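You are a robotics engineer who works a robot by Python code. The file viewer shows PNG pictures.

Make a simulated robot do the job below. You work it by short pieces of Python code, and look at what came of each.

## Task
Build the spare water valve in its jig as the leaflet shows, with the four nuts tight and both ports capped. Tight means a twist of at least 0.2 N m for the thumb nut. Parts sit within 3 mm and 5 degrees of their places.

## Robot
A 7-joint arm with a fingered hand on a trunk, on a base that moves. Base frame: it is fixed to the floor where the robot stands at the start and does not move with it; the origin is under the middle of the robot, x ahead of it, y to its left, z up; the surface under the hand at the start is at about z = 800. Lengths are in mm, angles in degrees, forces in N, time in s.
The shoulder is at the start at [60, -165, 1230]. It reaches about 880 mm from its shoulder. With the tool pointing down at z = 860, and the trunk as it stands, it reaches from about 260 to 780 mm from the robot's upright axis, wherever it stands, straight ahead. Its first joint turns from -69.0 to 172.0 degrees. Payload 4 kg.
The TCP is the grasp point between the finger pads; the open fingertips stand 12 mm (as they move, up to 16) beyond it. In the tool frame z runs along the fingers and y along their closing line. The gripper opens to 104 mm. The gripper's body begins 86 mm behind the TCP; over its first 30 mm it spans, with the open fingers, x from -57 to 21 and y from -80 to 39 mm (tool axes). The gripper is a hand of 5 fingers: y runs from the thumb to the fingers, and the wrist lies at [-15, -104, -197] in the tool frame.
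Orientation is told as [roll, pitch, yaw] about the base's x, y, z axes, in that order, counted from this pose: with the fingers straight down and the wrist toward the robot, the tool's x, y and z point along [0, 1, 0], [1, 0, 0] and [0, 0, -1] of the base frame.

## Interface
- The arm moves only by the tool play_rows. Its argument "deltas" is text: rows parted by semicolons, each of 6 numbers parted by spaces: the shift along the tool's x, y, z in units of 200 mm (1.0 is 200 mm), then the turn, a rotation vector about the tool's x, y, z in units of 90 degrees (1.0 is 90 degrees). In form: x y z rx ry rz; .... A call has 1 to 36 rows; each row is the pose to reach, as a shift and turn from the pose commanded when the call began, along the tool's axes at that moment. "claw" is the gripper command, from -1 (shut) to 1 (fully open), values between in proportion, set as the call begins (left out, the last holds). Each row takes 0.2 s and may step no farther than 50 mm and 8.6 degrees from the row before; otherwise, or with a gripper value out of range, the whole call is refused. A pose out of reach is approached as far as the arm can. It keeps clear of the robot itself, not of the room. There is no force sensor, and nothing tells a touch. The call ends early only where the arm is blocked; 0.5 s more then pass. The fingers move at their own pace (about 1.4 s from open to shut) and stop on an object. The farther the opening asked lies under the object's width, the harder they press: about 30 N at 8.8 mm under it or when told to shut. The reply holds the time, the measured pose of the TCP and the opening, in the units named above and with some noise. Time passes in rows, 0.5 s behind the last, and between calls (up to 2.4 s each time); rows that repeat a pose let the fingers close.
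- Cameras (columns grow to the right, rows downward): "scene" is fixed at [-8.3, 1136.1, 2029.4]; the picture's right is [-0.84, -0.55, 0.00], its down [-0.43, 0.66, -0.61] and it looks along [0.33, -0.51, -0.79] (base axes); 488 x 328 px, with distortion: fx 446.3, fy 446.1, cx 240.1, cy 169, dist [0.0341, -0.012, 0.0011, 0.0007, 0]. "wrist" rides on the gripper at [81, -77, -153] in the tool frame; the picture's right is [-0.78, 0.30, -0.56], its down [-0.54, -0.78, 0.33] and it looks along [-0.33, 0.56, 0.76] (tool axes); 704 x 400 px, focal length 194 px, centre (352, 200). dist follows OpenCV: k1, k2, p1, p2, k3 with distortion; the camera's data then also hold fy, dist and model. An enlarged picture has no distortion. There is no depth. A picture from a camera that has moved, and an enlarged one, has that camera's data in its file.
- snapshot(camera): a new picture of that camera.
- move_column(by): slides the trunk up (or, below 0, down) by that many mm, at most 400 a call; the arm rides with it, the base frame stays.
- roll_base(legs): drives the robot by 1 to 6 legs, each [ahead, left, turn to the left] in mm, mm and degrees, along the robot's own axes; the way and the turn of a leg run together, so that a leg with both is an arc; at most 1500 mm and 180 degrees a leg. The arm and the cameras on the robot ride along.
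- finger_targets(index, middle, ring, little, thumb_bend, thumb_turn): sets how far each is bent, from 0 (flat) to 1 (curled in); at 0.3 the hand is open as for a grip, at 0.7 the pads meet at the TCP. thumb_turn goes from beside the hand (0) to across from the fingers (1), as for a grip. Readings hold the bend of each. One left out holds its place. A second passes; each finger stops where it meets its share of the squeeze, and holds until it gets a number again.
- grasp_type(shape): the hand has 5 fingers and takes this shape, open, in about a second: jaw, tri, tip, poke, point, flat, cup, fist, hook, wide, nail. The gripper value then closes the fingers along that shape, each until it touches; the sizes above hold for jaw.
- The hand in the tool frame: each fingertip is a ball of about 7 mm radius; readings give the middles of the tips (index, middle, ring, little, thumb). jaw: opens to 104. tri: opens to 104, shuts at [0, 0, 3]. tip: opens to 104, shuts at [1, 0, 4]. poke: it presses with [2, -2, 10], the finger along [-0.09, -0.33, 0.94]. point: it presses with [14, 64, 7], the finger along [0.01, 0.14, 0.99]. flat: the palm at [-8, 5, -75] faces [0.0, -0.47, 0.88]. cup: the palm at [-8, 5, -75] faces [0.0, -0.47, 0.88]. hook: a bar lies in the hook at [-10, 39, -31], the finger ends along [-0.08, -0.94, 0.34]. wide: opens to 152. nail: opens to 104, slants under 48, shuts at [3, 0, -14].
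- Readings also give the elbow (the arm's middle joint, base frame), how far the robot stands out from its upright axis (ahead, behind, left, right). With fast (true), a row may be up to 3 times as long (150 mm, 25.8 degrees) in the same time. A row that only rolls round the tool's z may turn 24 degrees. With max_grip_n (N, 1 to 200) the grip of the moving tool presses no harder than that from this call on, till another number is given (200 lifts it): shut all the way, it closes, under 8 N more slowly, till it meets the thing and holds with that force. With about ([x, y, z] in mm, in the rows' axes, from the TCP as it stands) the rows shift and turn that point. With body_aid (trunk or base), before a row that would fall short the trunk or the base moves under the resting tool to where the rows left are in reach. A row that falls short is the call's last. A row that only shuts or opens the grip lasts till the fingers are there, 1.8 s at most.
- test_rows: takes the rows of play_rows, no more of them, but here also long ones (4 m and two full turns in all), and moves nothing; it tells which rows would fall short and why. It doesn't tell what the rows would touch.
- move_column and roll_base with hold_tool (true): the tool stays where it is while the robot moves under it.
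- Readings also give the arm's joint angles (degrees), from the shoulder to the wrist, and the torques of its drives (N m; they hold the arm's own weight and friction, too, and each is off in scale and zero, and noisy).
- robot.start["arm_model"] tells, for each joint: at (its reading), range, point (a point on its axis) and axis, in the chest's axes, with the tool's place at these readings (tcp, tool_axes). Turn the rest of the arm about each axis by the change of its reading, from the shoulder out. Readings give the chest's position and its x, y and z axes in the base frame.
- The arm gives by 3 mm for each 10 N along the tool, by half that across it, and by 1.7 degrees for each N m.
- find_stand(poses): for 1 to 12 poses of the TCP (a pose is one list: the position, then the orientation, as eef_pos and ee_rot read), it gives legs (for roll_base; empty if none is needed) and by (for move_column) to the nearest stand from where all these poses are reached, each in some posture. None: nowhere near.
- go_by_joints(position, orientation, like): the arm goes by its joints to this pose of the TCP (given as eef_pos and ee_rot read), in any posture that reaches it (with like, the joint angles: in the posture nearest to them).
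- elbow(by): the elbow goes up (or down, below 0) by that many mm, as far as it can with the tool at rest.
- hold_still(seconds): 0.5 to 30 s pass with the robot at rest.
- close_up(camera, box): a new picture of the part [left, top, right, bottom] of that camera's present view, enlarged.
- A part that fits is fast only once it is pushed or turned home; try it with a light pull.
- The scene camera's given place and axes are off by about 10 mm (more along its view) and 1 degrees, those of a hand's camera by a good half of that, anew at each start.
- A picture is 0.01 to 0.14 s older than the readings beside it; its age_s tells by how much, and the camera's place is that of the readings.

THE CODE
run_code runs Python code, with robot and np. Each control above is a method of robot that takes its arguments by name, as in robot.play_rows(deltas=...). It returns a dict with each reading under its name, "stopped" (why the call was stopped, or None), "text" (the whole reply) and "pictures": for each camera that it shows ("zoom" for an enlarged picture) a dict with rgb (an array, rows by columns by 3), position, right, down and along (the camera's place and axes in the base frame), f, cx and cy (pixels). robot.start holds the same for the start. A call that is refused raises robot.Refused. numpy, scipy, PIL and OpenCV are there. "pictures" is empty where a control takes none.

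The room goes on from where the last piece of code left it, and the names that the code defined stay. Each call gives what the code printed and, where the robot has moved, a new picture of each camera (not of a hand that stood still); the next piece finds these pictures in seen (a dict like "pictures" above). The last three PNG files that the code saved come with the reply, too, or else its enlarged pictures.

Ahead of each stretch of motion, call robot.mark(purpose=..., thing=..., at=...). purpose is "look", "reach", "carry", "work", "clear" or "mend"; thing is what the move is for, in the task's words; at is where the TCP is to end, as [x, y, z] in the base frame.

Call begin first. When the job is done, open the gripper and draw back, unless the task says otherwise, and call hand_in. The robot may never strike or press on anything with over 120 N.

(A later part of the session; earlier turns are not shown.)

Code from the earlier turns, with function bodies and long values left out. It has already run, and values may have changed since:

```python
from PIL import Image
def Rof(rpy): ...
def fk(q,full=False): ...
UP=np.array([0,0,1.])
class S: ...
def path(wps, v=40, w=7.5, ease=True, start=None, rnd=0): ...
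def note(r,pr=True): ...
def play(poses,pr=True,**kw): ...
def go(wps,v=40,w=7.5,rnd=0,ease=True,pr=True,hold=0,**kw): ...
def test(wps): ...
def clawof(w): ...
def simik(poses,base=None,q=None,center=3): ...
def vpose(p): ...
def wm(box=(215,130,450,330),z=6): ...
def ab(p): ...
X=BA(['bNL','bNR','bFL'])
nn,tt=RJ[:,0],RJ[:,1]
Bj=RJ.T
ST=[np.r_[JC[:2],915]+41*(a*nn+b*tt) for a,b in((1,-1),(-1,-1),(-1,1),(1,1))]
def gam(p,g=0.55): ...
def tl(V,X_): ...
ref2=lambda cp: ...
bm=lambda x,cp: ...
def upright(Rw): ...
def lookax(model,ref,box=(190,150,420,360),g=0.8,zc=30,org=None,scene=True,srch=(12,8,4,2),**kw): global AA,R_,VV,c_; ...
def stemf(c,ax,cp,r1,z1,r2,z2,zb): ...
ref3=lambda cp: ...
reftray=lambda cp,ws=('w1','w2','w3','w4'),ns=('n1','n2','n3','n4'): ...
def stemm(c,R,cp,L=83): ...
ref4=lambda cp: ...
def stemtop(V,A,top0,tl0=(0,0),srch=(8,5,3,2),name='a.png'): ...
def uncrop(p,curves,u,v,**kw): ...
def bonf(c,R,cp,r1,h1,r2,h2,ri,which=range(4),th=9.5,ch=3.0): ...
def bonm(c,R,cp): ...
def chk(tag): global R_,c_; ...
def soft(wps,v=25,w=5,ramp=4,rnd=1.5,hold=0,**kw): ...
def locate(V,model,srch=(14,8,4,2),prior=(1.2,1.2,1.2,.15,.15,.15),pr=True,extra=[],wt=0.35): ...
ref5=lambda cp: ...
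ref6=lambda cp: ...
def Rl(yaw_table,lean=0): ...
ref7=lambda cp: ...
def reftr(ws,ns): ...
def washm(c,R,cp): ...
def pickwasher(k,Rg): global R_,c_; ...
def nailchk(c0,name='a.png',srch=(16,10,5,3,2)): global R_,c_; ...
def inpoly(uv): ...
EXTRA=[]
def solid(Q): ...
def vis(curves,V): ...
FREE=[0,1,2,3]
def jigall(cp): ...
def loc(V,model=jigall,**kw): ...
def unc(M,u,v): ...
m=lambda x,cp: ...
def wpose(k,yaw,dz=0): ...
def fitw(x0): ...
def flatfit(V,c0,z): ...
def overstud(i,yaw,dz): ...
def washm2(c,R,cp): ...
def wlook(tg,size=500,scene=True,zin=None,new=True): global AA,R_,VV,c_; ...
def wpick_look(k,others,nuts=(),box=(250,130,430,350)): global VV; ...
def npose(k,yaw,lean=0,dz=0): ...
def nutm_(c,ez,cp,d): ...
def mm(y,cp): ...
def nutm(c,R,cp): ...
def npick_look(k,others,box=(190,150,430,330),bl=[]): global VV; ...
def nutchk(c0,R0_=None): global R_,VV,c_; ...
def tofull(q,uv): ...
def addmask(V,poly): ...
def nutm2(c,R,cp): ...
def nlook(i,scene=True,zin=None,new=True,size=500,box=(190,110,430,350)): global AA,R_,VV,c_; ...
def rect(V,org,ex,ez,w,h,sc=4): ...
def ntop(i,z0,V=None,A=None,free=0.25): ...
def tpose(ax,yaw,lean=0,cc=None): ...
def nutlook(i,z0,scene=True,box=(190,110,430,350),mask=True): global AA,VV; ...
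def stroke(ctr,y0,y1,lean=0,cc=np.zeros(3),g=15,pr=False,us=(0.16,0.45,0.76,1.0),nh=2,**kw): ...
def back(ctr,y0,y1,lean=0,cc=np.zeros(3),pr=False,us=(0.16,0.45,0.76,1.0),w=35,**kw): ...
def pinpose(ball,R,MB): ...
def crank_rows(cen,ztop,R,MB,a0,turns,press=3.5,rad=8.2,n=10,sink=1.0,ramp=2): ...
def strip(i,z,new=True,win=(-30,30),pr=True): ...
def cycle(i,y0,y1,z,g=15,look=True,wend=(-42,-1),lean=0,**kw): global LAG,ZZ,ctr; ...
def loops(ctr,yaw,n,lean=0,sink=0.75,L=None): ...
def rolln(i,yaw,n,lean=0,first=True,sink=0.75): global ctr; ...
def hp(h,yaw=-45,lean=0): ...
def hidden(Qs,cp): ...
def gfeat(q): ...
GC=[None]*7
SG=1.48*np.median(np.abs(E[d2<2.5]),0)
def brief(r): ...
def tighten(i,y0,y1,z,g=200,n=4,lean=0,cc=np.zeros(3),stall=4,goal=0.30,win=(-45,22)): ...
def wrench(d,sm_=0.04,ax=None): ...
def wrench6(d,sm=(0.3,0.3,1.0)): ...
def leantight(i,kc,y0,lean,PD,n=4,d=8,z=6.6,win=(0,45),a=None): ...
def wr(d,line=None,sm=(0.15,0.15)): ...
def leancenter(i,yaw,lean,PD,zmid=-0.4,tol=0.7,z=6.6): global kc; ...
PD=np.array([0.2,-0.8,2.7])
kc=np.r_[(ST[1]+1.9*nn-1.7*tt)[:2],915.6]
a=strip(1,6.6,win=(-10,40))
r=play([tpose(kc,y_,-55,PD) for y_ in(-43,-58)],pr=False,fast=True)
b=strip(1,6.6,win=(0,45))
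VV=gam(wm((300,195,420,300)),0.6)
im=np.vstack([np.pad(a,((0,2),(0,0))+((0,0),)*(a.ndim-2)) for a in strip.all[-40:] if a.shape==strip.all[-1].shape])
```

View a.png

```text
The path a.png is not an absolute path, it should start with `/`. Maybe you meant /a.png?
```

```python
for k,(d,w,p,R) in enumerate(S.log[:152]):
    if 'gripper_width' in d and d['gripper_width']<60 and k%2==0:
        ft=np.array(d['fingertips']);
        print(k,d['time_s'],d.get('shape'),'w',d['gripper_width'],ft[0].round(0),ft[1].round(0),ft[4].round(0))
VV=gam(wm((280,170,440,310)),0.6);Image.fromarray(VV['rgb']).save('b.png')
A=robot.snapshot(camera='scene')['pictures']['scene'];Image.fromarray(A['rgb']).resize((976,656)).save('c.png')
Image.fromarray(S.w['rgb']).save('d.png')
```

```text
2 5.2 tip w 43.6 [ 0. 29.  4.] [ -9.  -5. -47.] [ -0. -30.   3.]
4 7.6 tip w 43.6 [ 0. 29.  4.] [ -9.  -5. -47.] [ -0. -30.   3.]
6 12.8 tip w 11.6 [ 1. 12.  4.] [ -9.  -2. -59.] [  0. -15.   2.]
8 16.5 tip w 11.6 [ 1. 12.  4.] [ -9.  -2. -59.] [  2. -14.   2.]
10 18.3 tip w 11.5 [ 2. 11.  4.] [ -9.  -2. -59.] [  1. -16.   2.]
12 20.6 tip w 24.0 [ 1. 15.  4.] [ -9.  -2. -59.] [  2. -19.   2.]
14 26.3 tip w 47.7 [-0. 29.  4.] [ -9.  -4. -47.] [  0. -30.   2.]
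16 29.1 tip w 40.2 [ 1. 27.  4.] [ -9.  -4. -47.] [ -0. -28.   3.]
18 31.1 tip w 15.4 [ 2. 10.  3.] [ -7.  -4. -55.] [  0. -19.   2.]
20 36.9 tip w 15.6 [ 2. 11.  4.] [ -8.  -3. -58.] [  2. -18.   2.]
22 39.3 tip w 13.8 [ 1. 10.  3.] [ -8.  -3. -58.] [  2. -17.   2.]
24 42.1 tip w 45.2 [ 0. 29.  4.] [-10.  -4. -47.] [  0. -31.   2.]
28 50.2 tri w 25.3 [ 9. 20.  4.] [-9. 20.  3.] [  0. -21.   3.]
30 53.0 tri w 6.0 [9. 9. 5.] [-10.   9.   4.] [ -0. -10.   2.]
32 58.5 tri w 5.5 [9. 9. 5.] [-9.  8.  4.] [  1. -10.   3.]
34 60.6 tri w 5.8 [9. 9. 5.] [-9.  8.  4.] [  1. -10.   3.]
36 64.4 tri w 35.4 [ 9. 23.  4.] [-8. 22.  3.] [  1. -28.   3.]
38 67.8 tri w 32.6 [ 9. 24.  4.] [-9. 24.  4.] [  0. -26.   3.]
40 69.5 tri w 35.8 [ 9. 24.  4.] [-9. 24.  4.] [  0. -25.   2.]
42 71.9 tri w 11.9 [8. 9. 1.] [-9.  8.  0.] [ 2.  0. -1.]
44 75.2 nail w 35.5 [  1.  24. -13.] [ -9.  -4. -47.] [  1. -25. -15.]
46 77.6 nail w 36.2 [  2.  24. -14.] [ -9.  -4. -47.] [  1. -25. -15.]
48 80.6 nail w 17.4 [  3.  16. -13.] [ -9.  -3. -58.] [  2. -18. -14.]
50 85.2 nail w 17.7 [  4.  16. -14.] [ -9.  -3. -58.] [  2. -18. -14.]
52 89.1 nail w 17.7 [  2.  16. -14.] [ -9.  -3. -58.] [  2. -18. -14.]
54 91.8 nail w 38.3 [  1.  26. -14.] [ -9.  -3. -48.] [  2. -25. -14.]
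58 99.9 tri w 48.6 [ 8. 31.  4.] [-9. 32.  4.] [  0. -32.   3.]
60 103.1 tri w 34.6 [ 8. 23.  3.] [-8. 24.  3.] [  0. -25.   3.]
62 107.8 tri w 31.8 [ 9. 22.  3.] [-9. 24.  4.] [ -1. -25.   3.]
64 111.5 tri w 31.7 [ 9. 22.  3.] [-9. 24.  4.] [ -0. -25.   3.]
66 113.3 tri w 38.6 [ 9. 26.  4.] [-9. 28.  4.] [ -0. -29.   4.]
70 119.4 tip w 25.1 [ 1. 18.  4.] [-10.  -3. -46.] [  0. -19.   3.]
72 123.3 tip w 5.6 [2. 9. 4.] [ -9.  -2. -59.] [ 1. -9.  3.]
74 127.8 tip w 5.3 [2. 9. 4.] [ -9.  -2. -59.] [ 2. -9.  3.]
76 130.4 tip w 24.7 [-0. 20.  5.] [ -8.  -3. -47.] [ -0. -22.   2.]
78 134.8 tip w 24.7 [-0. 20.  5.] [ -8.  -3. -47.] [ -0. -22.   2.]
82 140.6 tri w 38.8 [10. 29.  4.] [-10.  28.   4.] [ -0. -31.   4.]
84 146.1 tri w 0.0 [9. 4. 3.] [-9.  1.  2.] [-0.  3.  1.]
88 154.6 tri w 37.7 [ 9. 27.  4.] [-10.  29.   4.] [  0. -32.   3.]
90 159.5 tri w 37.1 [ 9. 27.  4.] [-10.  29.   4.] [  0. -32.   3.]
92 165.8 tri w 37.6 [ 9. 28.  4.] [-9. 29.  4.] [  2. -33.   3.]
94 168.7 tri w 36.9 [ 9. 28.  4.] [-8. 29.  4.] [  1. -32.   3.]
98 174.8 tip w 31.2 [ 0. 22.  5.] [ -9.  -4. -47.] [ -0. -23.   3.]
100 178.3 tip w 10.5 [2. 6. 2.] [ -8.  -3. -56.] [ -1. -10.   2.]
102 182.1 tip w 2.3 [1. 4. 4.] [ -8.  -3. -59.] [-2. -8.  3.]
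104 185.8 tip w 30.8 [-0. 23.  4.] [ -9.  -4. -48.] [  0. -22.   3.]
106 189.0 nail w 28.4 [  2.  21. -14.] [ -9.  -3. -47.] [  3. -22. -15.]
108 192.9 nail w 11.9 [  3.  13. -13.] [-10.  -3. -57.] [  3. -15. -16.]
110 197.4 nail w 11.0 [  3.  11. -14.] [-10.  -3. -57.] [  2. -16. -14.]
112 199.6 nail w 11.8 [  4.  13. -13.] [-10.  -3. -57.] [  3. -15. -16.]
114 201.4 nail w 11.5 [  4.  13. -13.] [-10.  -3. -57.] [  3. -15. -16.]
116 203.8 nail w 29.5 [  2.  22. -12.] [ -9.  -3. -48.] [  2. -23. -15.]
118 208.1 nail w 29.5 [  2.  22. -12.] [ -8.  -4. -47.] [  2. -23. -15.]
120 210.9 nail w 0.0 [  4.   5. -14.] [ -8.  -3. -54.] [  3.  -9. -17.]
122 215.5 nail w 0.0 [  4.   4. -14.] [ -8.  -3. -56.] [  4.  -8. -16.]
124 217.7 nail w 28.4 [  2.  22. -14.] [ -9.  -4. -48.] [  2. -22. -16.]
126 221.1 nail w 11.0 [  3.  13. -13.] [-10.  -4. -57.] [  3. -14. -15.]
128 226.2 nail w 10.5 [  4.  12. -12.] [ -9.  -4. -53.] [  3. -16. -15.]
130 228.3 nail w 10.6 [  4.  12. -12.] [ -9.  -4. -53.] [  3. -16. -15.]
132 233.8 nail w 30.0 [  2.  22. -14.] [ -9.  -3. -48.] [  2. -23. -14.]
134 237.3 nail w 11.7 [  4.  12. -13.] [ -9.  -2. -57.] [  2. -15. -16.]
136 242.0 nail w 11.6 [  4.  13. -13.] [ -8.  -2. -58.] [  2. -15. -16.]
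138 244.3 nail w 11.6 [  4.  12. -14.] [ -8.  -2. -58.] [  2. -15. -16.]
140 246.7 nail w 28.8 [  1.  22. -13.] [ -9.  -4. -48.] [  2. -22. -16.]
142 251.2 nail w 28.8 [  1.  22. -13.] [ -9.  -4. -48.] [  2. -22. -16.]
144 254.5 nail w 12.3 [  5.  12. -15.] [ -7.  -3. -53.] [  2. -16. -14.]
146 258.6 nail w 11.7 [  4.  11. -14.] [ -8.  -3. -56.] [  1. -14. -15.]
148 260.8 nail w 11.8 [  4.  11. -14.] [ -8.  -3. -56.] [  1. -14. -15.]
150 265.5 nail w 28.4 [  2.  22. -14.] [ -9.  -4. -47.] [  2. -23. -15.]
at 451 s; pictures: b.png, c.png, d.png
```

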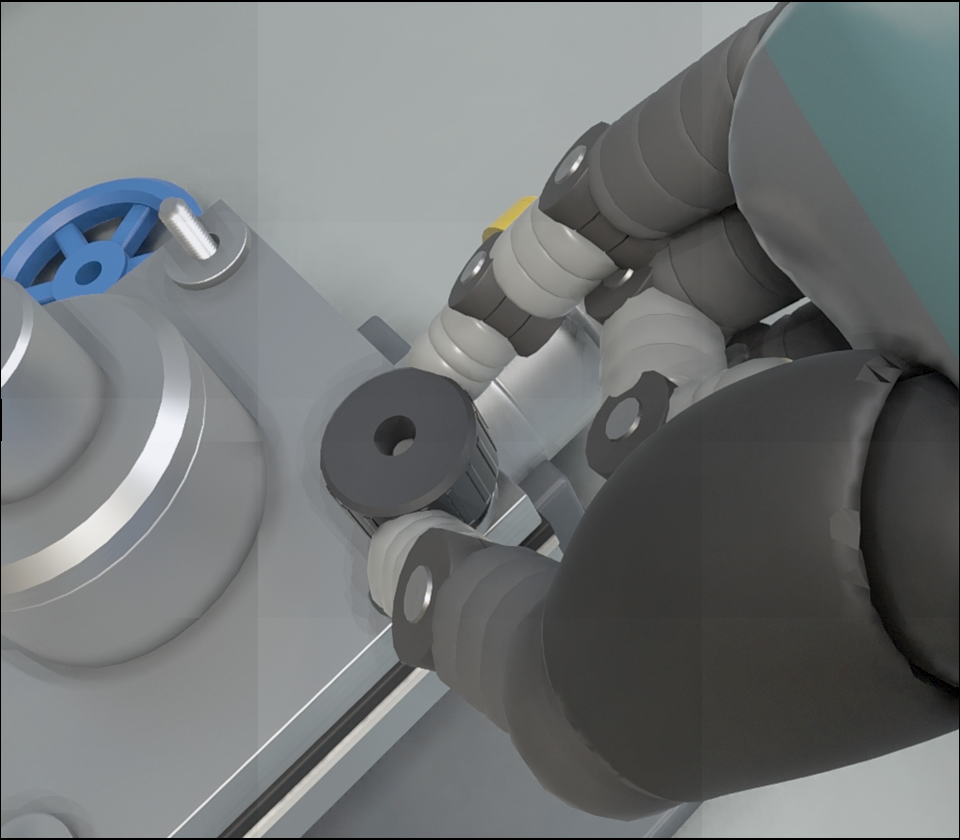

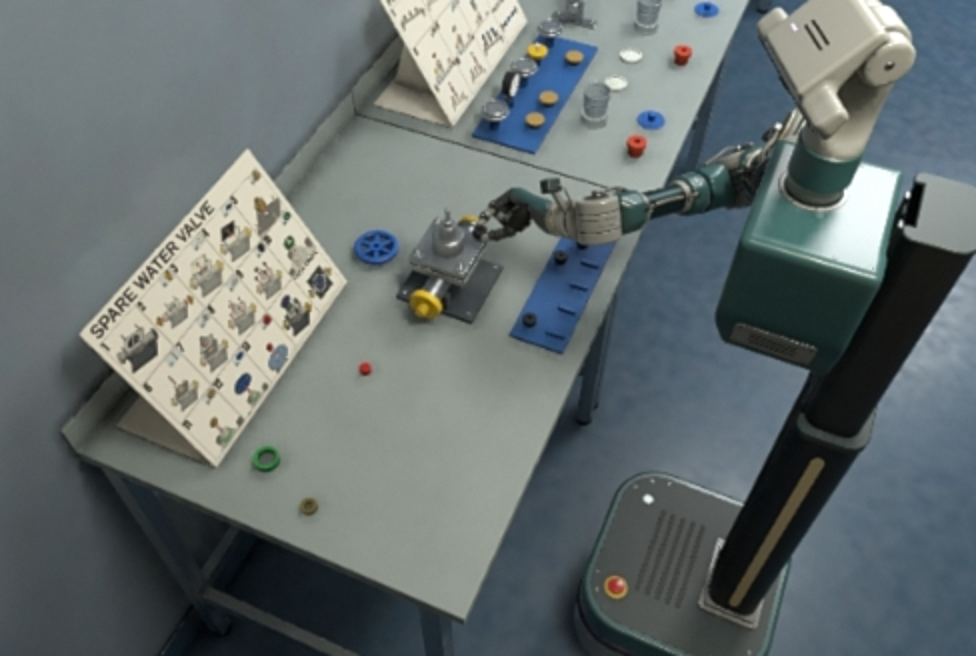

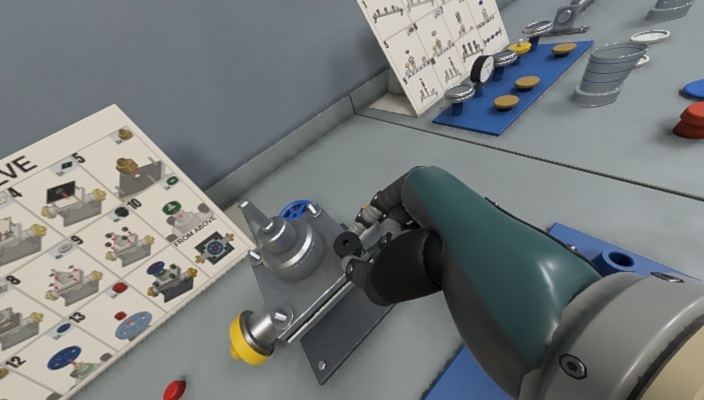

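```python
rs=[robot.snapshot(camera='scene') for k in range(3)]
print([k for k in rs[0]])
print(rs[0]['text'])
for r in rs:
    if 'joint torques' in r: print(r['time_s'],r['joint torques'],r['fingertips'][0],r['fingertips'][4])
r=robot.test_rows(deltas='0 0 0 0 0 0');print(r['text'])
import os;print(os.getcwd())
im=np.vstack([np.pad(a[10:60],((0,3),(0,0),(0,0))) for a in strip.all[-26:]]);Image.fromarray(im.astype(np.uint8)).save('a.png')
```

```text
['stopped', 'text', 'taken', 'pictures']
taken
every row is in reach
fingertips at the last pose, as now bent (base frame): [[612.0, 211.0, 914.0], [558.0, 186.0, 943.0], [545.0, 178.0, 933.0], [537.0, 171.0, 926.0], [588.0, 231.0, 912.0]]
/workdir/runs/start0
at 451 s; pictures: scene, wrist, a.png
```

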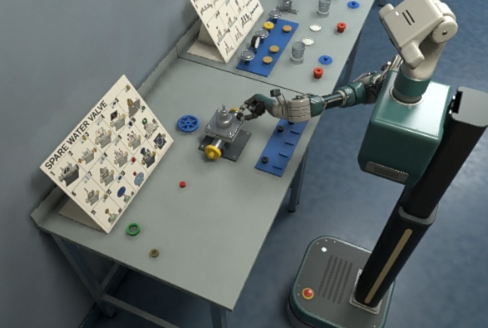

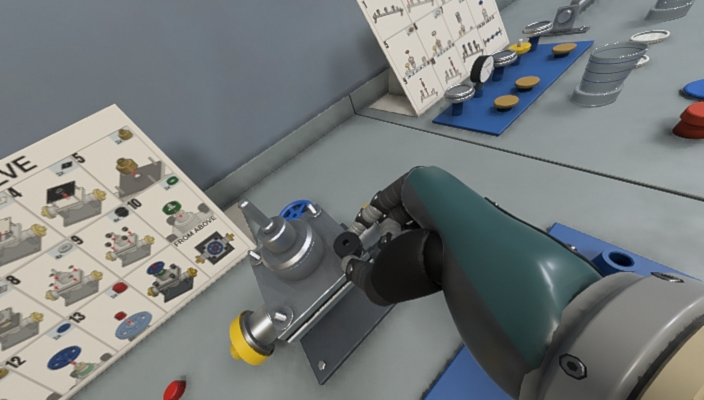

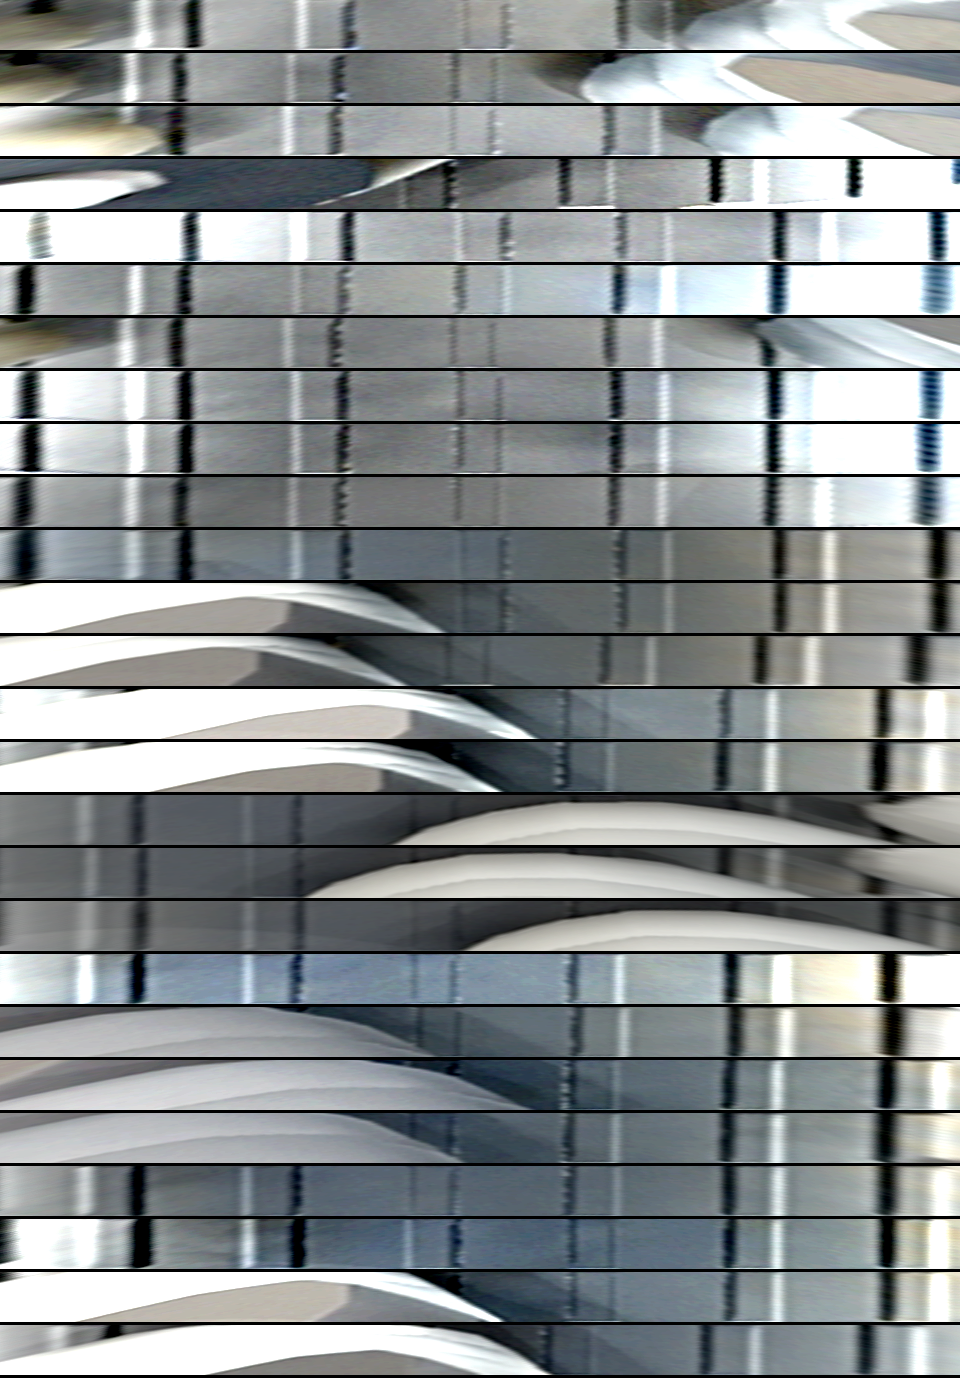

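```python
def wfull(d,sm_=0.04,i=1):
    q=np.array(d['joint angles']);pp,RR,pts,axs=fk(q,True);F=gfeat(q);e=np.array(d['joint torques'])-np.array([F[j]@GC[j] for j in range(7)])
    Rm=Rof(d['ee_rot']);pt=Rm.T@(np.r_[ST[i][:2],915.0]-np.array(d['eef_pos']))
    J=np.c_[np.cross(axs,pp+RR@pt-pts)/1000,axs];A_=np.vstack([J/SG[:,None],np.c_[np.zeros((2,3)),np.eye(3)[:2]/sm_]]);y=np.r_[e/SG,0,0]
    f=np.linalg.lstsq(A_,y,rcond=None)[0];C=np.linalg.inv(A_.T@A_)
    return f[:3].round(1),f[3:].round(3),np.sqrt(np.diag(C)).round(2),round(float(np.linalg.norm(A_@f-y)),1),pt.round(1),e.round(2)
for k in (225,226,227,229,232,235,236,237,245,250):
    for s in (0.04,0.15): print(k,s,*wfull(S.log[k][0],s))
im=np.vstack([np.pad(a[15:55],((0,3),(0,0),(0,0))) for a in strip.all[-57:-22]]);Image.fromarray(im.astype(np.uint8)).save('a.png')
```

```text
225 0.04 [-1.  -2.3  1.9] [-0.01  0.01 -0.14] [0.38 0.3  0.45 0.04 0.04 0.04] 2.3 [0.3 1.2 3.2] [ 0.36  0.68 -0.21 -0.7   0.11 -0.74  0.03]
225 0.15 [-0.5 -2.   1.8] [-0.09  0.13 -0.21] [0.59 0.6  0.49 0.13 0.11 0.08] 2.0 [0.3 1.2 3.2] [ 0.36  0.68 -0.21 -0.7   0.11 -0.74  0.03]
226 0.04 [-1.2 -1.7  3.8] [ 0.01  0.03 -0.17] [0.35 0.3  0.43 0.04 0.04 0.04] 2.9 [0.5 1.  3.5] [ 1.44  1.22  0.43 -0.76  0.04 -0.69  0.07]
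226 0.15 [-0.4 -1.8  3.8] [ 0.05  0.21 -0.21] [0.58 0.59 0.47 0.13 0.11 0.08] 2.1 [0.5 1.  3.5] [ 1.44  1.22  0.43 -0.76  0.04 -0.69  0.07]
227 0.04 [-0.1  1.9  1.8] [-0.    0.01 -0.16] [0.33 0.3  0.41 0.04 0.04 0.04] 1.4 [0.4 0.1 2.5] [ 0.92 -1.08  1.01 -0.07  0.02  0.19  0.14]
227 0.15 [0.2 2.1 1.8] [-0.03  0.07 -0.2 ] [0.58 0.58 0.44 0.13 0.11 0.08] 1.2 [0.4 0.1 2.5] [ 0.92 -1.08  1.01 -0.07  0.02  0.19  0.14]
229 0.04 [2.6 1.4 1.7] [ 0.01  0.01 -0.17] [0.31 0.31 0.39 0.04 0.04 0.04] 1.4 [0.3 0.6 3.2] [ 1.83 -0.01  1.08 -0.76 -0.47  0.32  0.22]
229 0.15 [2.8 1.2 1.8] [ 0.08  0.05 -0.18] [0.58 0.56 0.42 0.13 0.11 0.07] 1.1 [0.3 0.6 3.2] [ 1.83 -0.01  1.08 -0.76 -0.47  0.32  0.22]
232 0.04 [ 2.3 -1.4  1.8] [-0.    0.03 -0.14] [0.4  0.3  0.47 0.04 0.04 0.04] 3.1 [-0.2  0.9  3.5] [ 1.71  0.21  0.49 -1.76 -0.47 -0.41  0.13]
232 0.15 [ 3.  -1.2  1.7] [-0.05  0.2  -0.19] [0.6  0.61 0.51 0.13 0.11 0.08] 2.6 [-0.2  0.9  3.5] [ 1.71  0.21  0.49 -1.76 -0.47 -0.41  0.13]
235 0.04 [ 8.2 -4.5  1.7] [ 0.01  0.05 -0.24] [0.43 0.3  0.49 0.04 0.04 0.04] 6.0 [-6.1  5.6  1.7] [ 4.13  1.98  0.51 -5.03 -1.39 -1.08  0.18]
235 0.15 [ 9.4 -4.7  1.8] [ 0.07  0.37 -0.24] [0.62 0.63 0.54 0.13 0.11 0.08] 5.1 [-6.1  5.6  1.7] [ 4.13  1.98  0.51 -5.03 -1.39 -1.08  0.18]
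236 0.04 [ 7.2 -6.9  1.5] [ 0.01  0.07 -0.28] [0.4  0.3  0.47 0.04 0.04 0.04] 7.2 [-5.8  4.9  1.2] [ 3.21  3.83 -0.42 -5.46 -1.17 -1.55  0.16]
236 0.15 [ 9.1 -7.1  1.7] [ 0.08  0.55 -0.34] [0.6  0.61 0.51 0.13 0.11 0.08] 5.4 [-5.8  4.9  1.2] [ 3.21  3.83 -0.42 -5.46 -1.17 -1.55  0.16]
237 0.04 [ 0.8 -9.2  2.6] [ 0.    0.04 -0.26] [0.37 0.3  0.44 0.04 0.04 0.04] 4.1 [-9.4  5.   1.8] [ 1.17  4.52 -1.82 -3.08 -0.23 -2.24 -0.01]
237 0.15 [ 1.9 -9.1  2.6] [-0.01  0.29 -0.34] [0.59 0.6  0.48 0.13 0.11 0.08] 3.2 [-9.4  5.   1.8] [ 1.17  4.52 -1.82 -3.08 -0.23 -2.24 -0.01]
245 0.04 [-2.6 -3.2  3.3] [-0.01  0.   -0.17] [0.35 0.31 0.42 0.04 0.04 0.04] 1.4 [-2.6 -0.2 -0.5] [ 0.52  1.16 -0.36 -0.2   0.26 -1.12  0.03]
245 0.15 [-2.5 -2.9  3.2] [-0.07  0.02 -0.21] [0.58 0.6  0.46 0.13 0.11 0.08] 1.3 [-2.6 -0.2 -0.5] [ 0.52  1.16 -0.36 -0.2   0.26 -1.12  0.03]
250 0.04 [-3.9 -3.4  2.7] [-0.01 -0.01 -0.17] [0.34 0.3  0.41 0.04 0.04 0.04] 3.3 [-3.4  0.1  2.7] [-0.62  1.07 -0.68  0.27  0.52 -1.26 -0.02]
250 0.15 [-4.  -2.9  2.5] [-0.15 -0.05 -0.2 ] [0.58 0.59 0.45 0.13 0.11 0.08] 3.0 [-3.4  0.1  2.7] [-0.62  1.07 -0.68  0.27  0.52 -1.26 -0.02]
at 451 s; pictures: a.png
```

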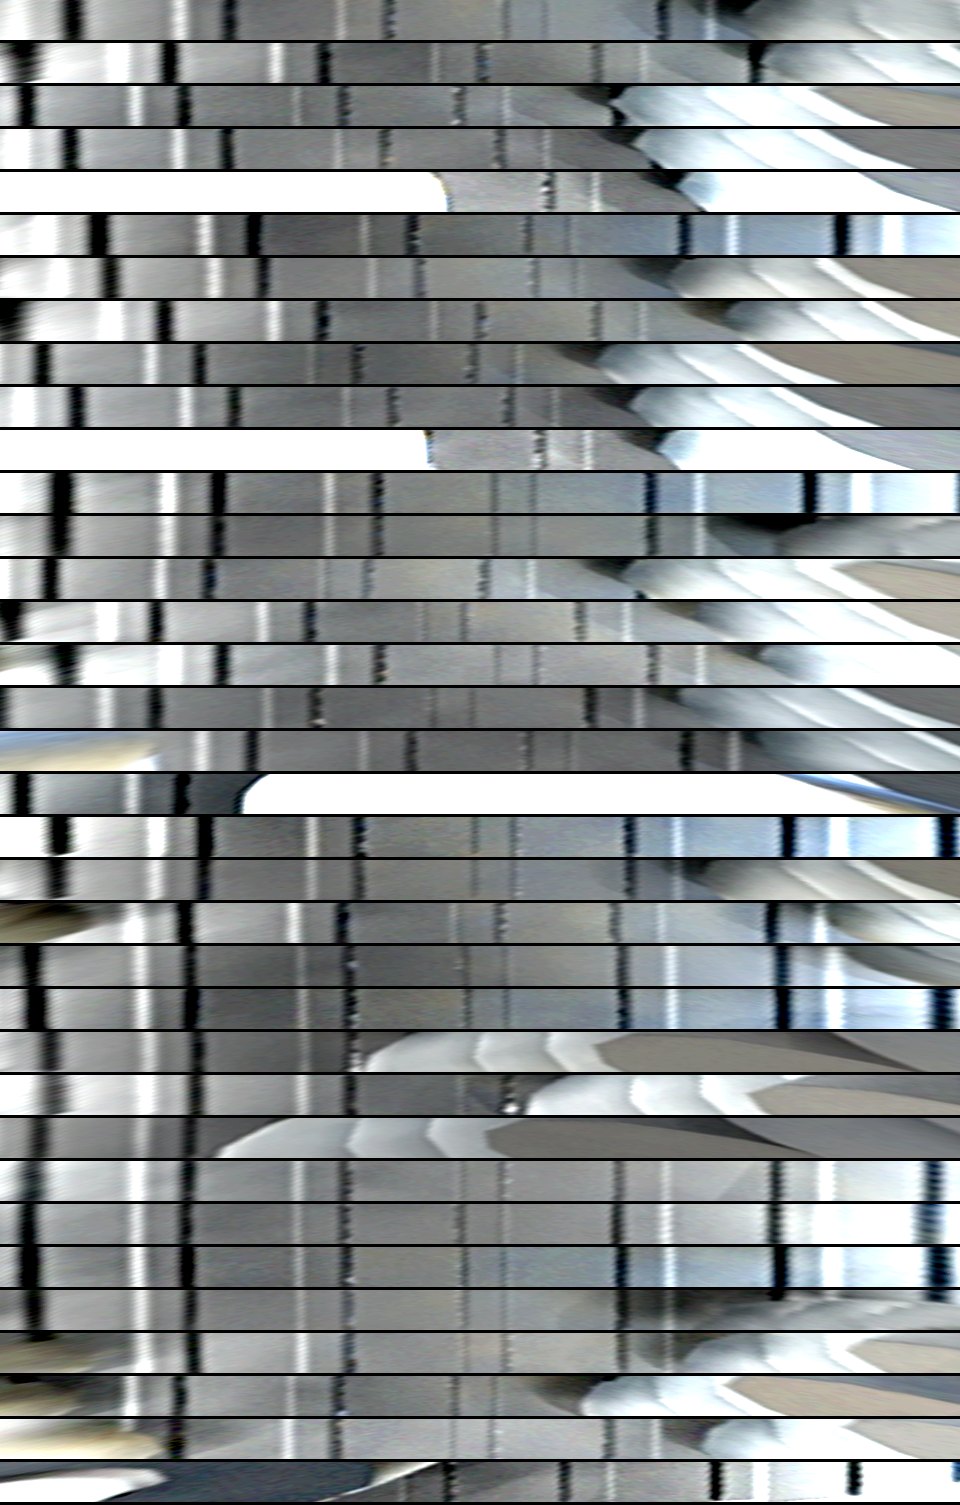

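```python
for k,(d,w,p,R) in enumerate(S.log[:200]):
    if 'joint torques' in d and 'ee_rot' in d:
        F,t=wrench(d)
        if np.linalg.norm(F)>4.5:
            Rm=Rof(d['ee_rot']);print(k,d['time_s'],d.get('shape'),'w',d['gripper_width'],'F',F,'tool',(Rm.T@F).round(1),'cmd-pos tool',(Rm.T@(p-np.array(d['eef_pos']))).round(1))
Image.fromarray(S.w['rgb']).save('a.png')
```

```text
9 17.3 tip w 11.5 F [-1.6  7.  -3.3] tool [ 1.4 -0.2  7.8] cmd-pos tool [3.6 0.6 4.7]
10 18.3 tip w 11.5 F [ 2.6 19.4 -4.1] tool [ 7.3  6.4 17.5] cmd-pos tool [ 7.5  1.3 11.7]
11 19.7 tip w 11.8 F [-2.5 -3.8 -0.8] tool [-2.5 -3.2 -2.2] cmd-pos tool [-2.3  1.3 -1.5]
21 38.0 tip w 13.9 F [ -2.2 -10.8   4.5] tool [-9.3 -4.5  5.9] cmd-pos tool [-5.9  1.3 10.4]
22 39.3 tip w 13.8 F [-3.8  3.6  3.9] tool [-0.9 -3.  -5.7] cmd-pos tool [ 1.9  1.  -2.7]
36 64.4 tri w 35.4 F [ 0.4 -0.1 -5.1] tool [-0.   0.1  5.1] cmd-pos tool [1.7 1.9 1.7]
41 71.0 tri w 13.2 F [ 3.  -0.3 -4.9] tool [-0.3  3.   4.9] cmd-pos tool [2.2 2.1 0. ]
83 142.0 tri w 37.7 F [-0.5 -1.   8.9] tool [-0.3 -1.1 -8.9] cmd-pos tool [-2.7  2.5  0. ]
88 154.6 tri w 37.7 F [-0.4 -0.4  8.4] tool [ 0.1 -0.6 -8.4] cmd-pos tool [-0.2  3.2 -0.9]
89 156.4 tri w 37.7 F [-0.7 -0.9  8.7] tool [ 0.1 -1.2 -8.7] cmd-pos tool [-2.1  1.4 -0.2]
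90 159.5 tri w 37.1 F [-0.3  0.1  7. ] tool [ 0.2 -0.2 -7. ] cmd-pos tool [-1.7  0.5  2.2]
91 163.2 tri w 37.1 F [0.1 0.4 6.5] tool [-0.1  0.3 -6.5] cmd-pos tool [-0.   1.9 -0.1]
92 165.8 tri w 37.6 F [0.1 0.5 6.6] tool [-0.   0.4 -6.6] cmd-pos tool [-0.3  2.5 -0.1]
93 167.2 tri w 36.9 F [ 0.5 -0.3  6.3] tool [-0.8  0.1 -6.3] cmd-pos tool [1.5 1.2 0.2]
100 178.3 tip w 10.5 F [ 0.7  2.1 -4.2] tool [1.  2.1 4.1] cmd-pos tool [ 2.7 -0.4  2.5]
112 199.6 nail w 11.8 F [-0.2  0.9 -4.5] tool [0.5 0.8 4.5] cmd-pos tool [ 1.5 -1.7  2. ]
160 280.1 tri w 14.8 F [ 2.5  0.2 -4.2] tool [0.4 2.5 4.2] cmd-pos tool [-0.6  2.3  1.8]
163 286.5 tri w 16.2 F [-4.5  0.7  0.8] tool [-4.3 -1.5 -0.8] cmd-pos tool [-0.2  0.5 -0.6]
167 298.2 tri w 38.1 F [ -1.2   7.3 -10.4] tool [ 4.2 -2.4 11.8] cmd-pos tool [ 0.9 -1.8  4.7]
175 312.7 tri w 14.8 F [-5.8  0.1  2.6] tool [-5.7 -1.1 -2.6] cmd-pos tool [ 1.3  1.4 -2. ]
189 346.8 tri w 17.0 F [-1.  -1.8  4.4] tool [-2.   0.6 -4.4] cmd-pos tool [ 0.1  3.5 -1.3]
190 347.6 tri w 15.8 F [-2.1 -2.1  4.1] tool [-2.9  0.9 -4.1] cmd-pos tool [ 1.8  3.1 -1. ]
195 353.7 tri w 35.3 F [-4.   3.1  1.2] tool [ 0.3 -5.  -1.2] cmd-pos tool [ 0.4  0.8 -0.5]
197 355.5 tri w 34.6 F [ 0.1  7.3 -0.6] tool [ 6.  -4.1  0.5] cmd-pos tool [ 3.  -2.8 -0.6]
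at 451 s; pictures: a.png
```

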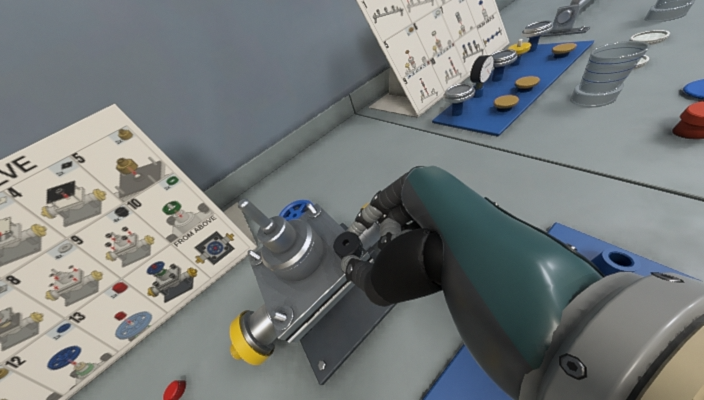

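```python
p0,R0c=S.p.copy(),S.R.copy()
w1=(p0-R0c[:,2]*35+UP*12,R0c)
pn,Rn=npose('n1',40,0,0)
w2=(w1[0]*0.5+pn*0.5+UP*(960-(w1[0][2]+pn[2])/2),Rl(-25,-15))
w3=(pn+UP*75,Rn)
print(ab(p0),ab(w1[0]),ab(w2[0]),ab(w3[0]))
ps=path([w1,w2,w3],40,7.5,rnd=1.5);print(len(ps))
simik(ps[::2]+[ps[-1],(pn,Rn)]+[(ST[0]+UP*50,Rl(70)),(ST[0]+UP*5,Rl(70)),(ST[0]+UP*5,Rl(45)),(ST[0]+UP*5,Rl(0))])
test([w1,w2,w3,(pn,Rn),(pn+UP*130,Rn),(ST[0]+UP*50,Rl(70)),(ST[0]+UP*5,Rl(70)),(ST[0]+UP*5,Rl(0))])
Image.fromarray(S.w['rgb']).save('a.png')
```

```text
[630. 109. 917.] [606.  94. 949.] [542.  36. 960.] [479. -23. 900.]
19
[592. 211. 930.] [ 55.   0. -48.] [ 11.  38. -39. 127. -17. -75. 129.] 0.0 0.0
[570. 187. 950.] [ 48.  -2. -42.] [ 10.  44. -34. 134.  -5. -78. 119.] 0.0 0.0
[555. 168. 954.] [ 36.  -3. -32.] [ 14.  52. -32. 136.   9. -80. 107.] 0.0 0.0
[540. 149. 957.] [ 25.  -2. -23.] [ 20.  59. -33. 137.  23. -82.  96.] 0.0 0.0
[527. 130. 956.] [ 15.  -0. -13.] [ 25.  63. -36. 136.  33. -83.  85.] 0.0 0.0
[515. 115. 946.] [12. -2.  1.] [ 21.  73. -35. 136.  38. -67.  73.] 0.0 0.0
[504. 100. 933.] [ 8. -2. 15.] [ 18.  81. -36. 134.  43. -52.  59.] 0.0 0.0
[492.  85. 920.] [ 5. -2. 29.] [ 16.  86. -39. 132.  52. -41.  40.] 0.0 0.0
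[481.  70. 907.] [ 2. -1. 43.] [ 16.  89. -41. 129.  65. -34.  14.] 0.0 0.0
[475.  62. 900.] [ 0.  0. 50.] [ 15.  90. -41. 127.  74. -33.  -0.] 0.0 0.0
[475.  62. 900.] [ 0.  0. 50.] [ 15.  90. -41. 127.  74. -33.  -0.] 0.0 0.0
[475.  62. 825.] [ 0.  0. 50.] [ 11.  81. -46. 120.  64. -29.  -1.] 0.0 0.0
[680. 237. 965.] [ 0.  0. 80.] [ 60.  35. -48.  76.  84. -77. -42.] 0.0 0.0
[680. 237. 920.] [ 0.  0. 80.] [ 56.  34. -50.  74.  84. -72. -45.] 0.0 0.0
[680. 237. 920.] [ 0.  0. 55.] [ 53.  39. -52.  86.  68. -64. -11.] 0.0 0.0
[680. 237. 920.] [ 0.  0. 10.] [ 51.  35. -54.  97.  33. -78.  47.] 0.0 0.0
every row is in reach
at 451 s; pictures: scene, wrist, a.png
```

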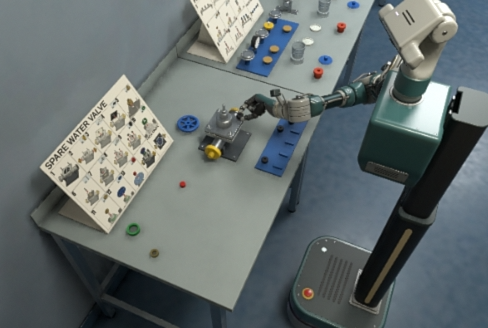

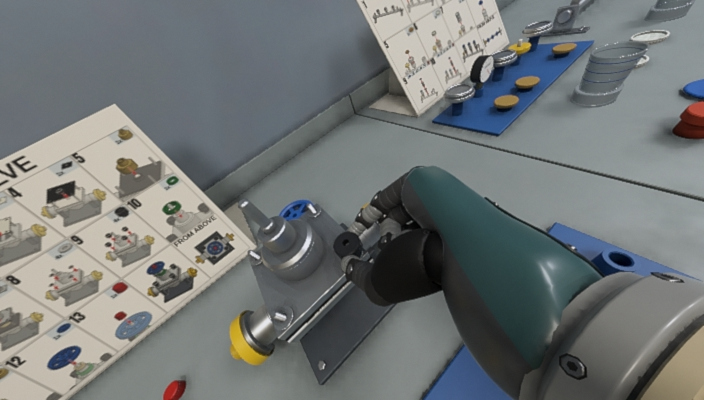

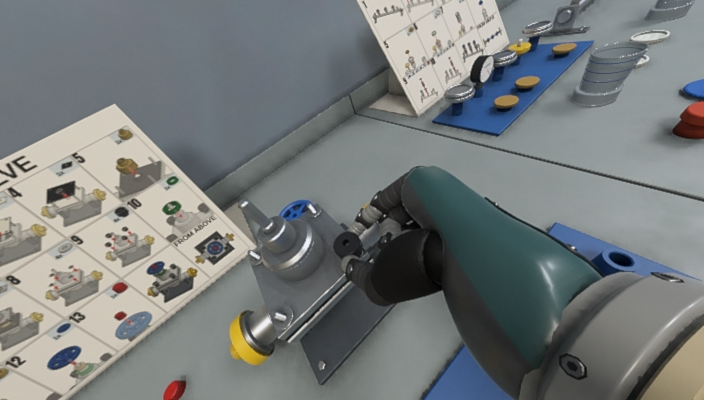

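```python
robot.mark(purpose='clear',thing='thumb nut',at=[float(v) for v in w1[0]])
r=play([(S.p,S.R)],claw=clawof(40),pr=False);brief(r)
NRph=strip(1,6.6,win=(0,45))
robot.mark(purpose='reach',thing='thumb nut',at=[float(v) for v in pn])
r=go([w1,w2,(pn+UP*60,Rn)],40,7.5,rnd=1.5)
FREE.remove(1)
r=robot.grasp_type(shape='tri');note(r)
Image.fromarray(S.w['rgb']).save('a.png')
```

```text
452.6 None yaw -57.6 pos [-2.6  0.6 -1. ] w 39.9 F,twist [0.4 0.1 0.4] 0.005 [0.8, 26.4, 3.2] [-8.6, -4.4, -46.5] [0.5, -27.8, 3.3]
  rib 11.9 q 0.74 yaw -57.6 nut in tool [ 6.1 -1.6 -1.9]
t 456.8 stop None pos [474.4, 62.5, 885.5] rot [-0.1, 0.2, 50.5] w 39.9 | cam-pose [473.37  61.68 884.66] [-0.07  0.4  50.25] | err [-1.89 -0.56 -0.46] [-0.35  0.2   0.06]
   q [22.0, 88.7, -50.2, 126.9, 70.0, -31.9, 1.4] tq [8.2, 11.05, 4.87, 1.51, 0.01, 0.92, 0.01] tips [0.8, 26.4, 3.2] [-8.6, -4.4, -46.5] [0.5, -27.8, 3.3]
t 457.7 stop None pos [474.4, 62.5, 885.7] rot [-0.1, 0.4, 50.3] w 94.4 | cam-pose [473.34  61.71 884.96] [-0.02  0.42 50.15] | err [-1.92 -0.53 -0.16] [-0.33  0.25 -0.05]
   q [22.1, 88.7, -50.2, 126.9, 70.0, -32.0, 1.5] tq [7.78, 10.29, 4.73, 1.57, 0.0, 0.99, 0.03] tips [7.6, 55.2, 4.0] [-8.7, 52.0, 3.7] [0.1, -58.8, 2.1]
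at 458 s; pictures: scene, wrist, c.png, a.png
```

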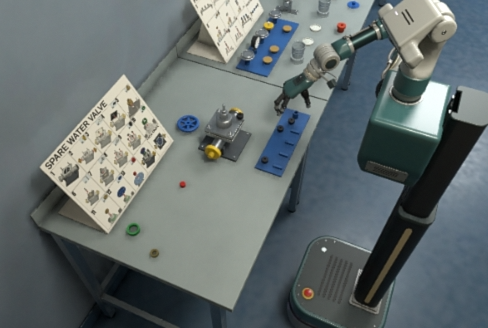

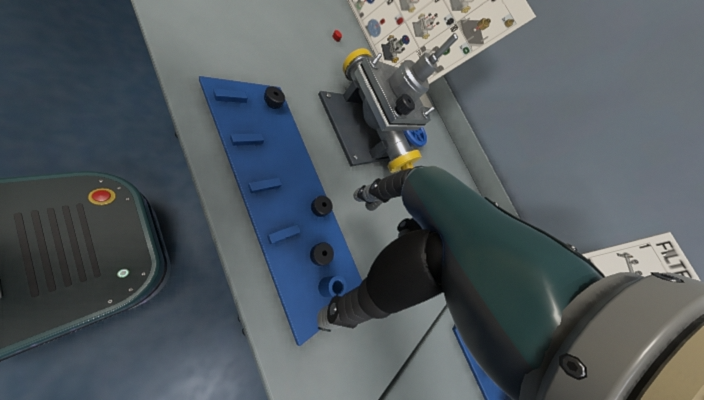

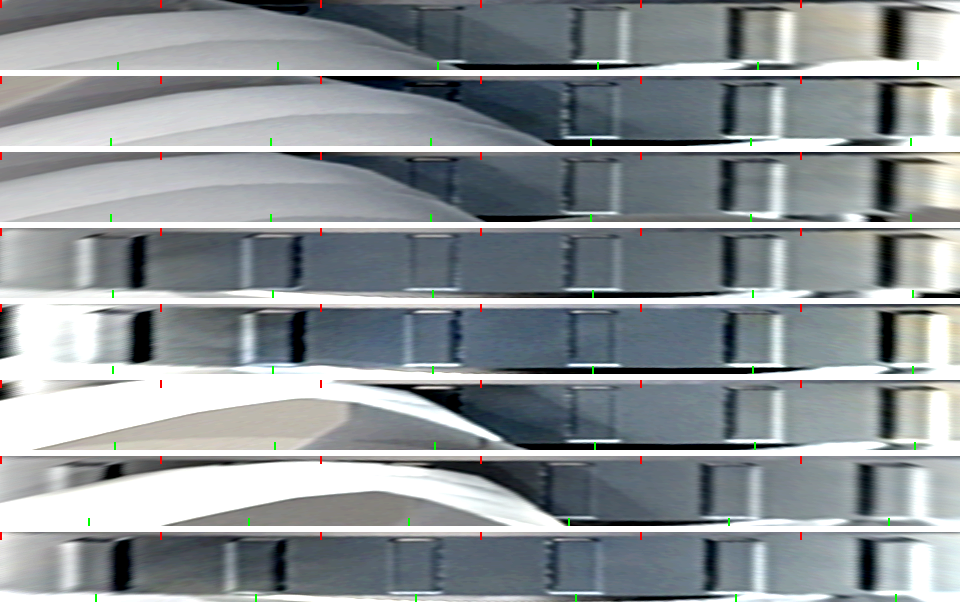

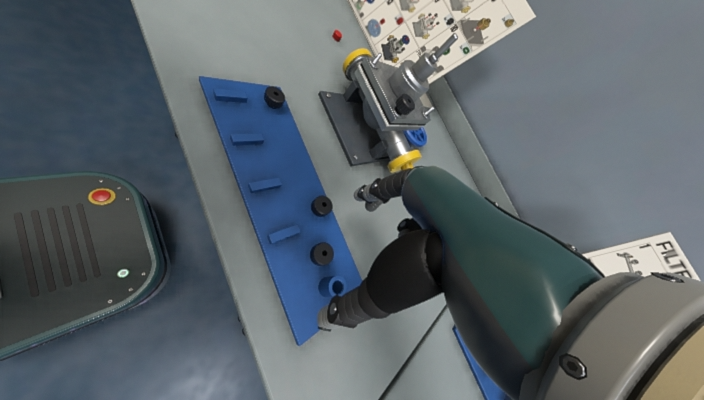

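```python
EXTRA.append((ST[1][:2],13,901,922))
print({k:np.round(v,1) for k,v in X.items()})
ph,Rh=npick_look('n1',['n2'],box=(230,170,400,330))
Image.fromarray(VV['rgb']).save('a.png')
```

```text
{'stFR': array([680.1, 237.1, 915. ]), 'stNR': array([599.2, 222.4, 914.9]), 'stNL': array([585. , 303.3, 914.9]), 'stFL': array([665.3, 318. , 915. ]), 'w1': array([440.6,  93.5, 819.4]), 'w2': array([430. , 152.5, 819.4]), 'w3': array([419.4, 211.6, 819.4]), 'w4': array([408.8, 270.6, 819.4]), 'n1': array([475.3,  61.5, 828.1]), 'n2': array([489.9, 118.2, 828.1]), 'n3': array([467.3, 176.5, 828.2]), 'n4': array([459.1, 275.8, 828.2]), 'stem': array([478.6,  24.3, 889.8]), 'capR': array([685.7,  68.8, 826.5]), 'wheel': array([792.6, 282.6, 817.8]), 'brass': array([1008.8,   99.1,  831.2]), 'red': array([638.9, 510.9, 812.6]), 'capL': array([508.3, 443.5, 826.5]), 'bNL': array([560.1, 318.6, 812.5]), 'bNR': array([581.1, 200.2, 812.7]), 'bon1': array([608.2, 618.9, 809.5]), 'bon2': array([526.7, 608.7, 809.6]), 'blk1': array([442.6, 501.3, 803.8]), 'trNL': array([380.4, 295.1, 804.9]), 'trNR': array([436.9, -19.3, 804.9]), 'trFR': array([533.8,  -1.8, 804.9]), 'trFL': array([476.7, 312.6, 804.9]), 'leaf': array([790.2, 374.9, 804.6]), 'disc': array([632.5, 270.2, 882.2]), 'bFR': array([705.4, 223. , 812.8]), 'bl4': array([443.8, 583.8, 803.7]), 'bo3': array([516.2, 690.1, 810. ]), 'bo4': array([598.1, 700.5, 809.9]), 'wh1': array([446.1, 681.4, 802.9]), 'wh4': array([406.9, 753.6, 802.9]), 'wh3': array([334.7, 713.9, 802.9]), 'wh2': array([374. , 641.9, 803.1]), 'bl3': array([361.9, 585.2, 803.7]), 'bl2': array([360.4, 503. , 803.7]), 'bonT': array([561.8, 654.2, 865.5]), 'green': array([659.5, 734.9, 810.6]), 'collar': array([551.5, 759.2, 809. ]), 'white': array([390.8, 697.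 , 817.3]), 'black': array([402.2, 542.8, 814.5]), 'bFL': array([684. , 340.7, 812.7])}
locate [ 1.41  0.26 -0.12 -0.   -0.01 -0.02] med 0.19 n 57
nut in tool [-0.78  0.51 56.61] arm err [-0.65 -0.15 -0.39]
at 460 s; pictures: b.png, a.png
```

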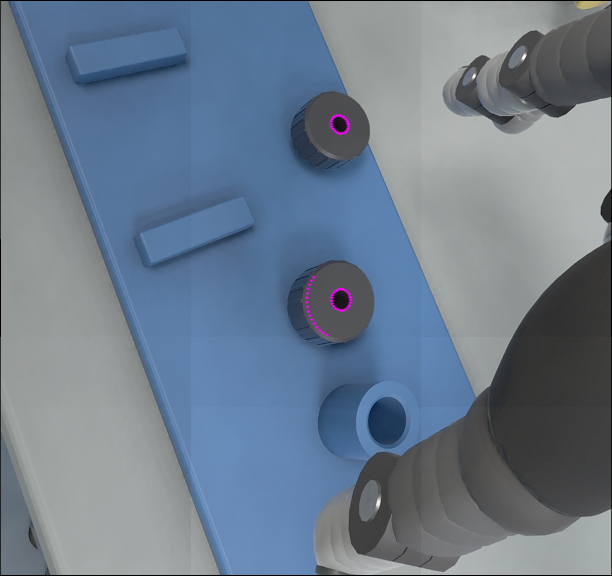

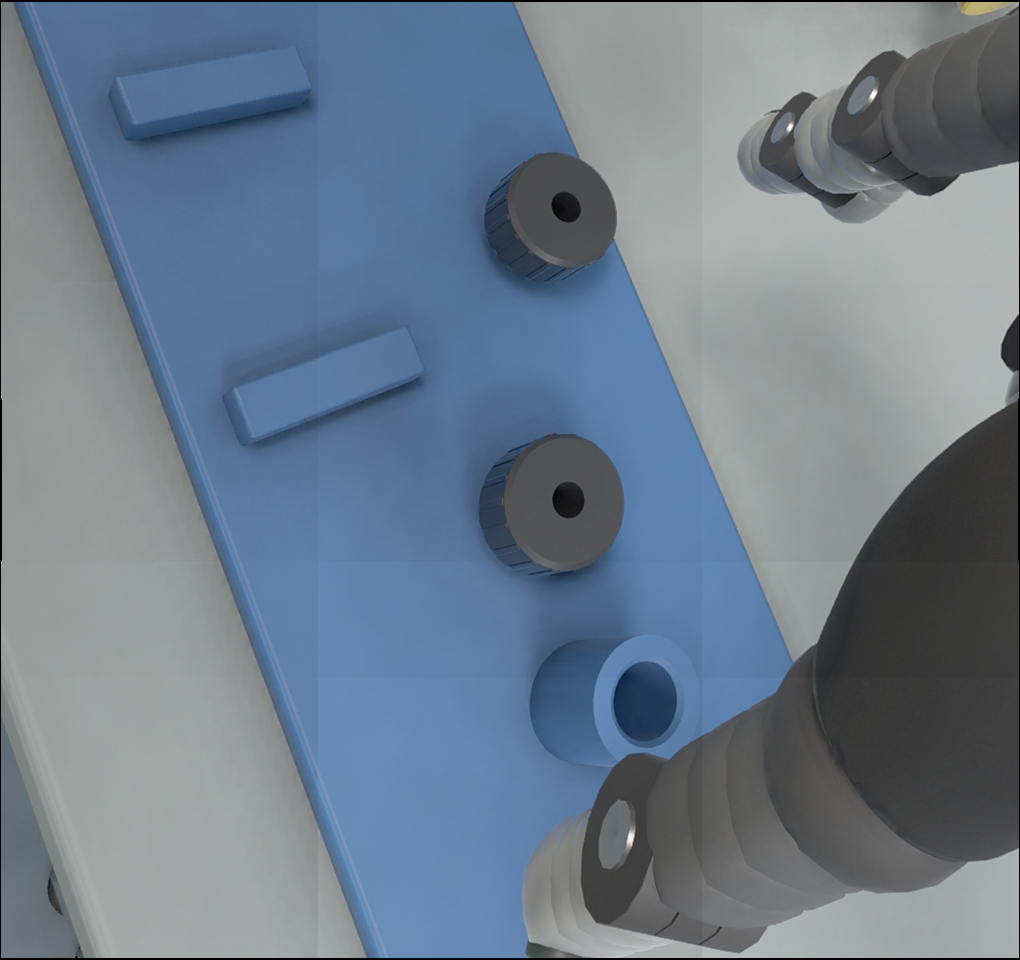

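```python
S.p=S.p+0.7*(ph-S.p)
pn,Rn=npose('n1',28,0,0)
robot.mark(purpose='reach',thing='thumb nut',at=[float(v) for v in pn])
r=soft([(pn+UP*22,Rn),(pn,Rn)],v=14,w=4,ramp=3,claw=clawof(42),pr=False);brief(r)
ph,Rh=npick_look('n1',['n2'],box=(250,150,430,300))
Image.fromarray(VV['rgb']).save('a.png')
```

```text
462.4 None yaw 28.3 pos [-1.3 -1.2 -2. ] w 42.4 F,twist [ 0.1 -0.5  0.9] 0.047 [8.6, 27.8, 3.9] [-8.8, 27.5, 3.0] [0.2, -28.0, 3.3]
locate [ 0.54  0.1   0.77  0.02 -0.01 -0.01] med 0.53 n 50
nut in tool [ 0.   -0.05 -4.83] arm err [-0.16 -0.68 -1.83]
at 462 s; pictures: scene, wrist, b.png, a.png
```

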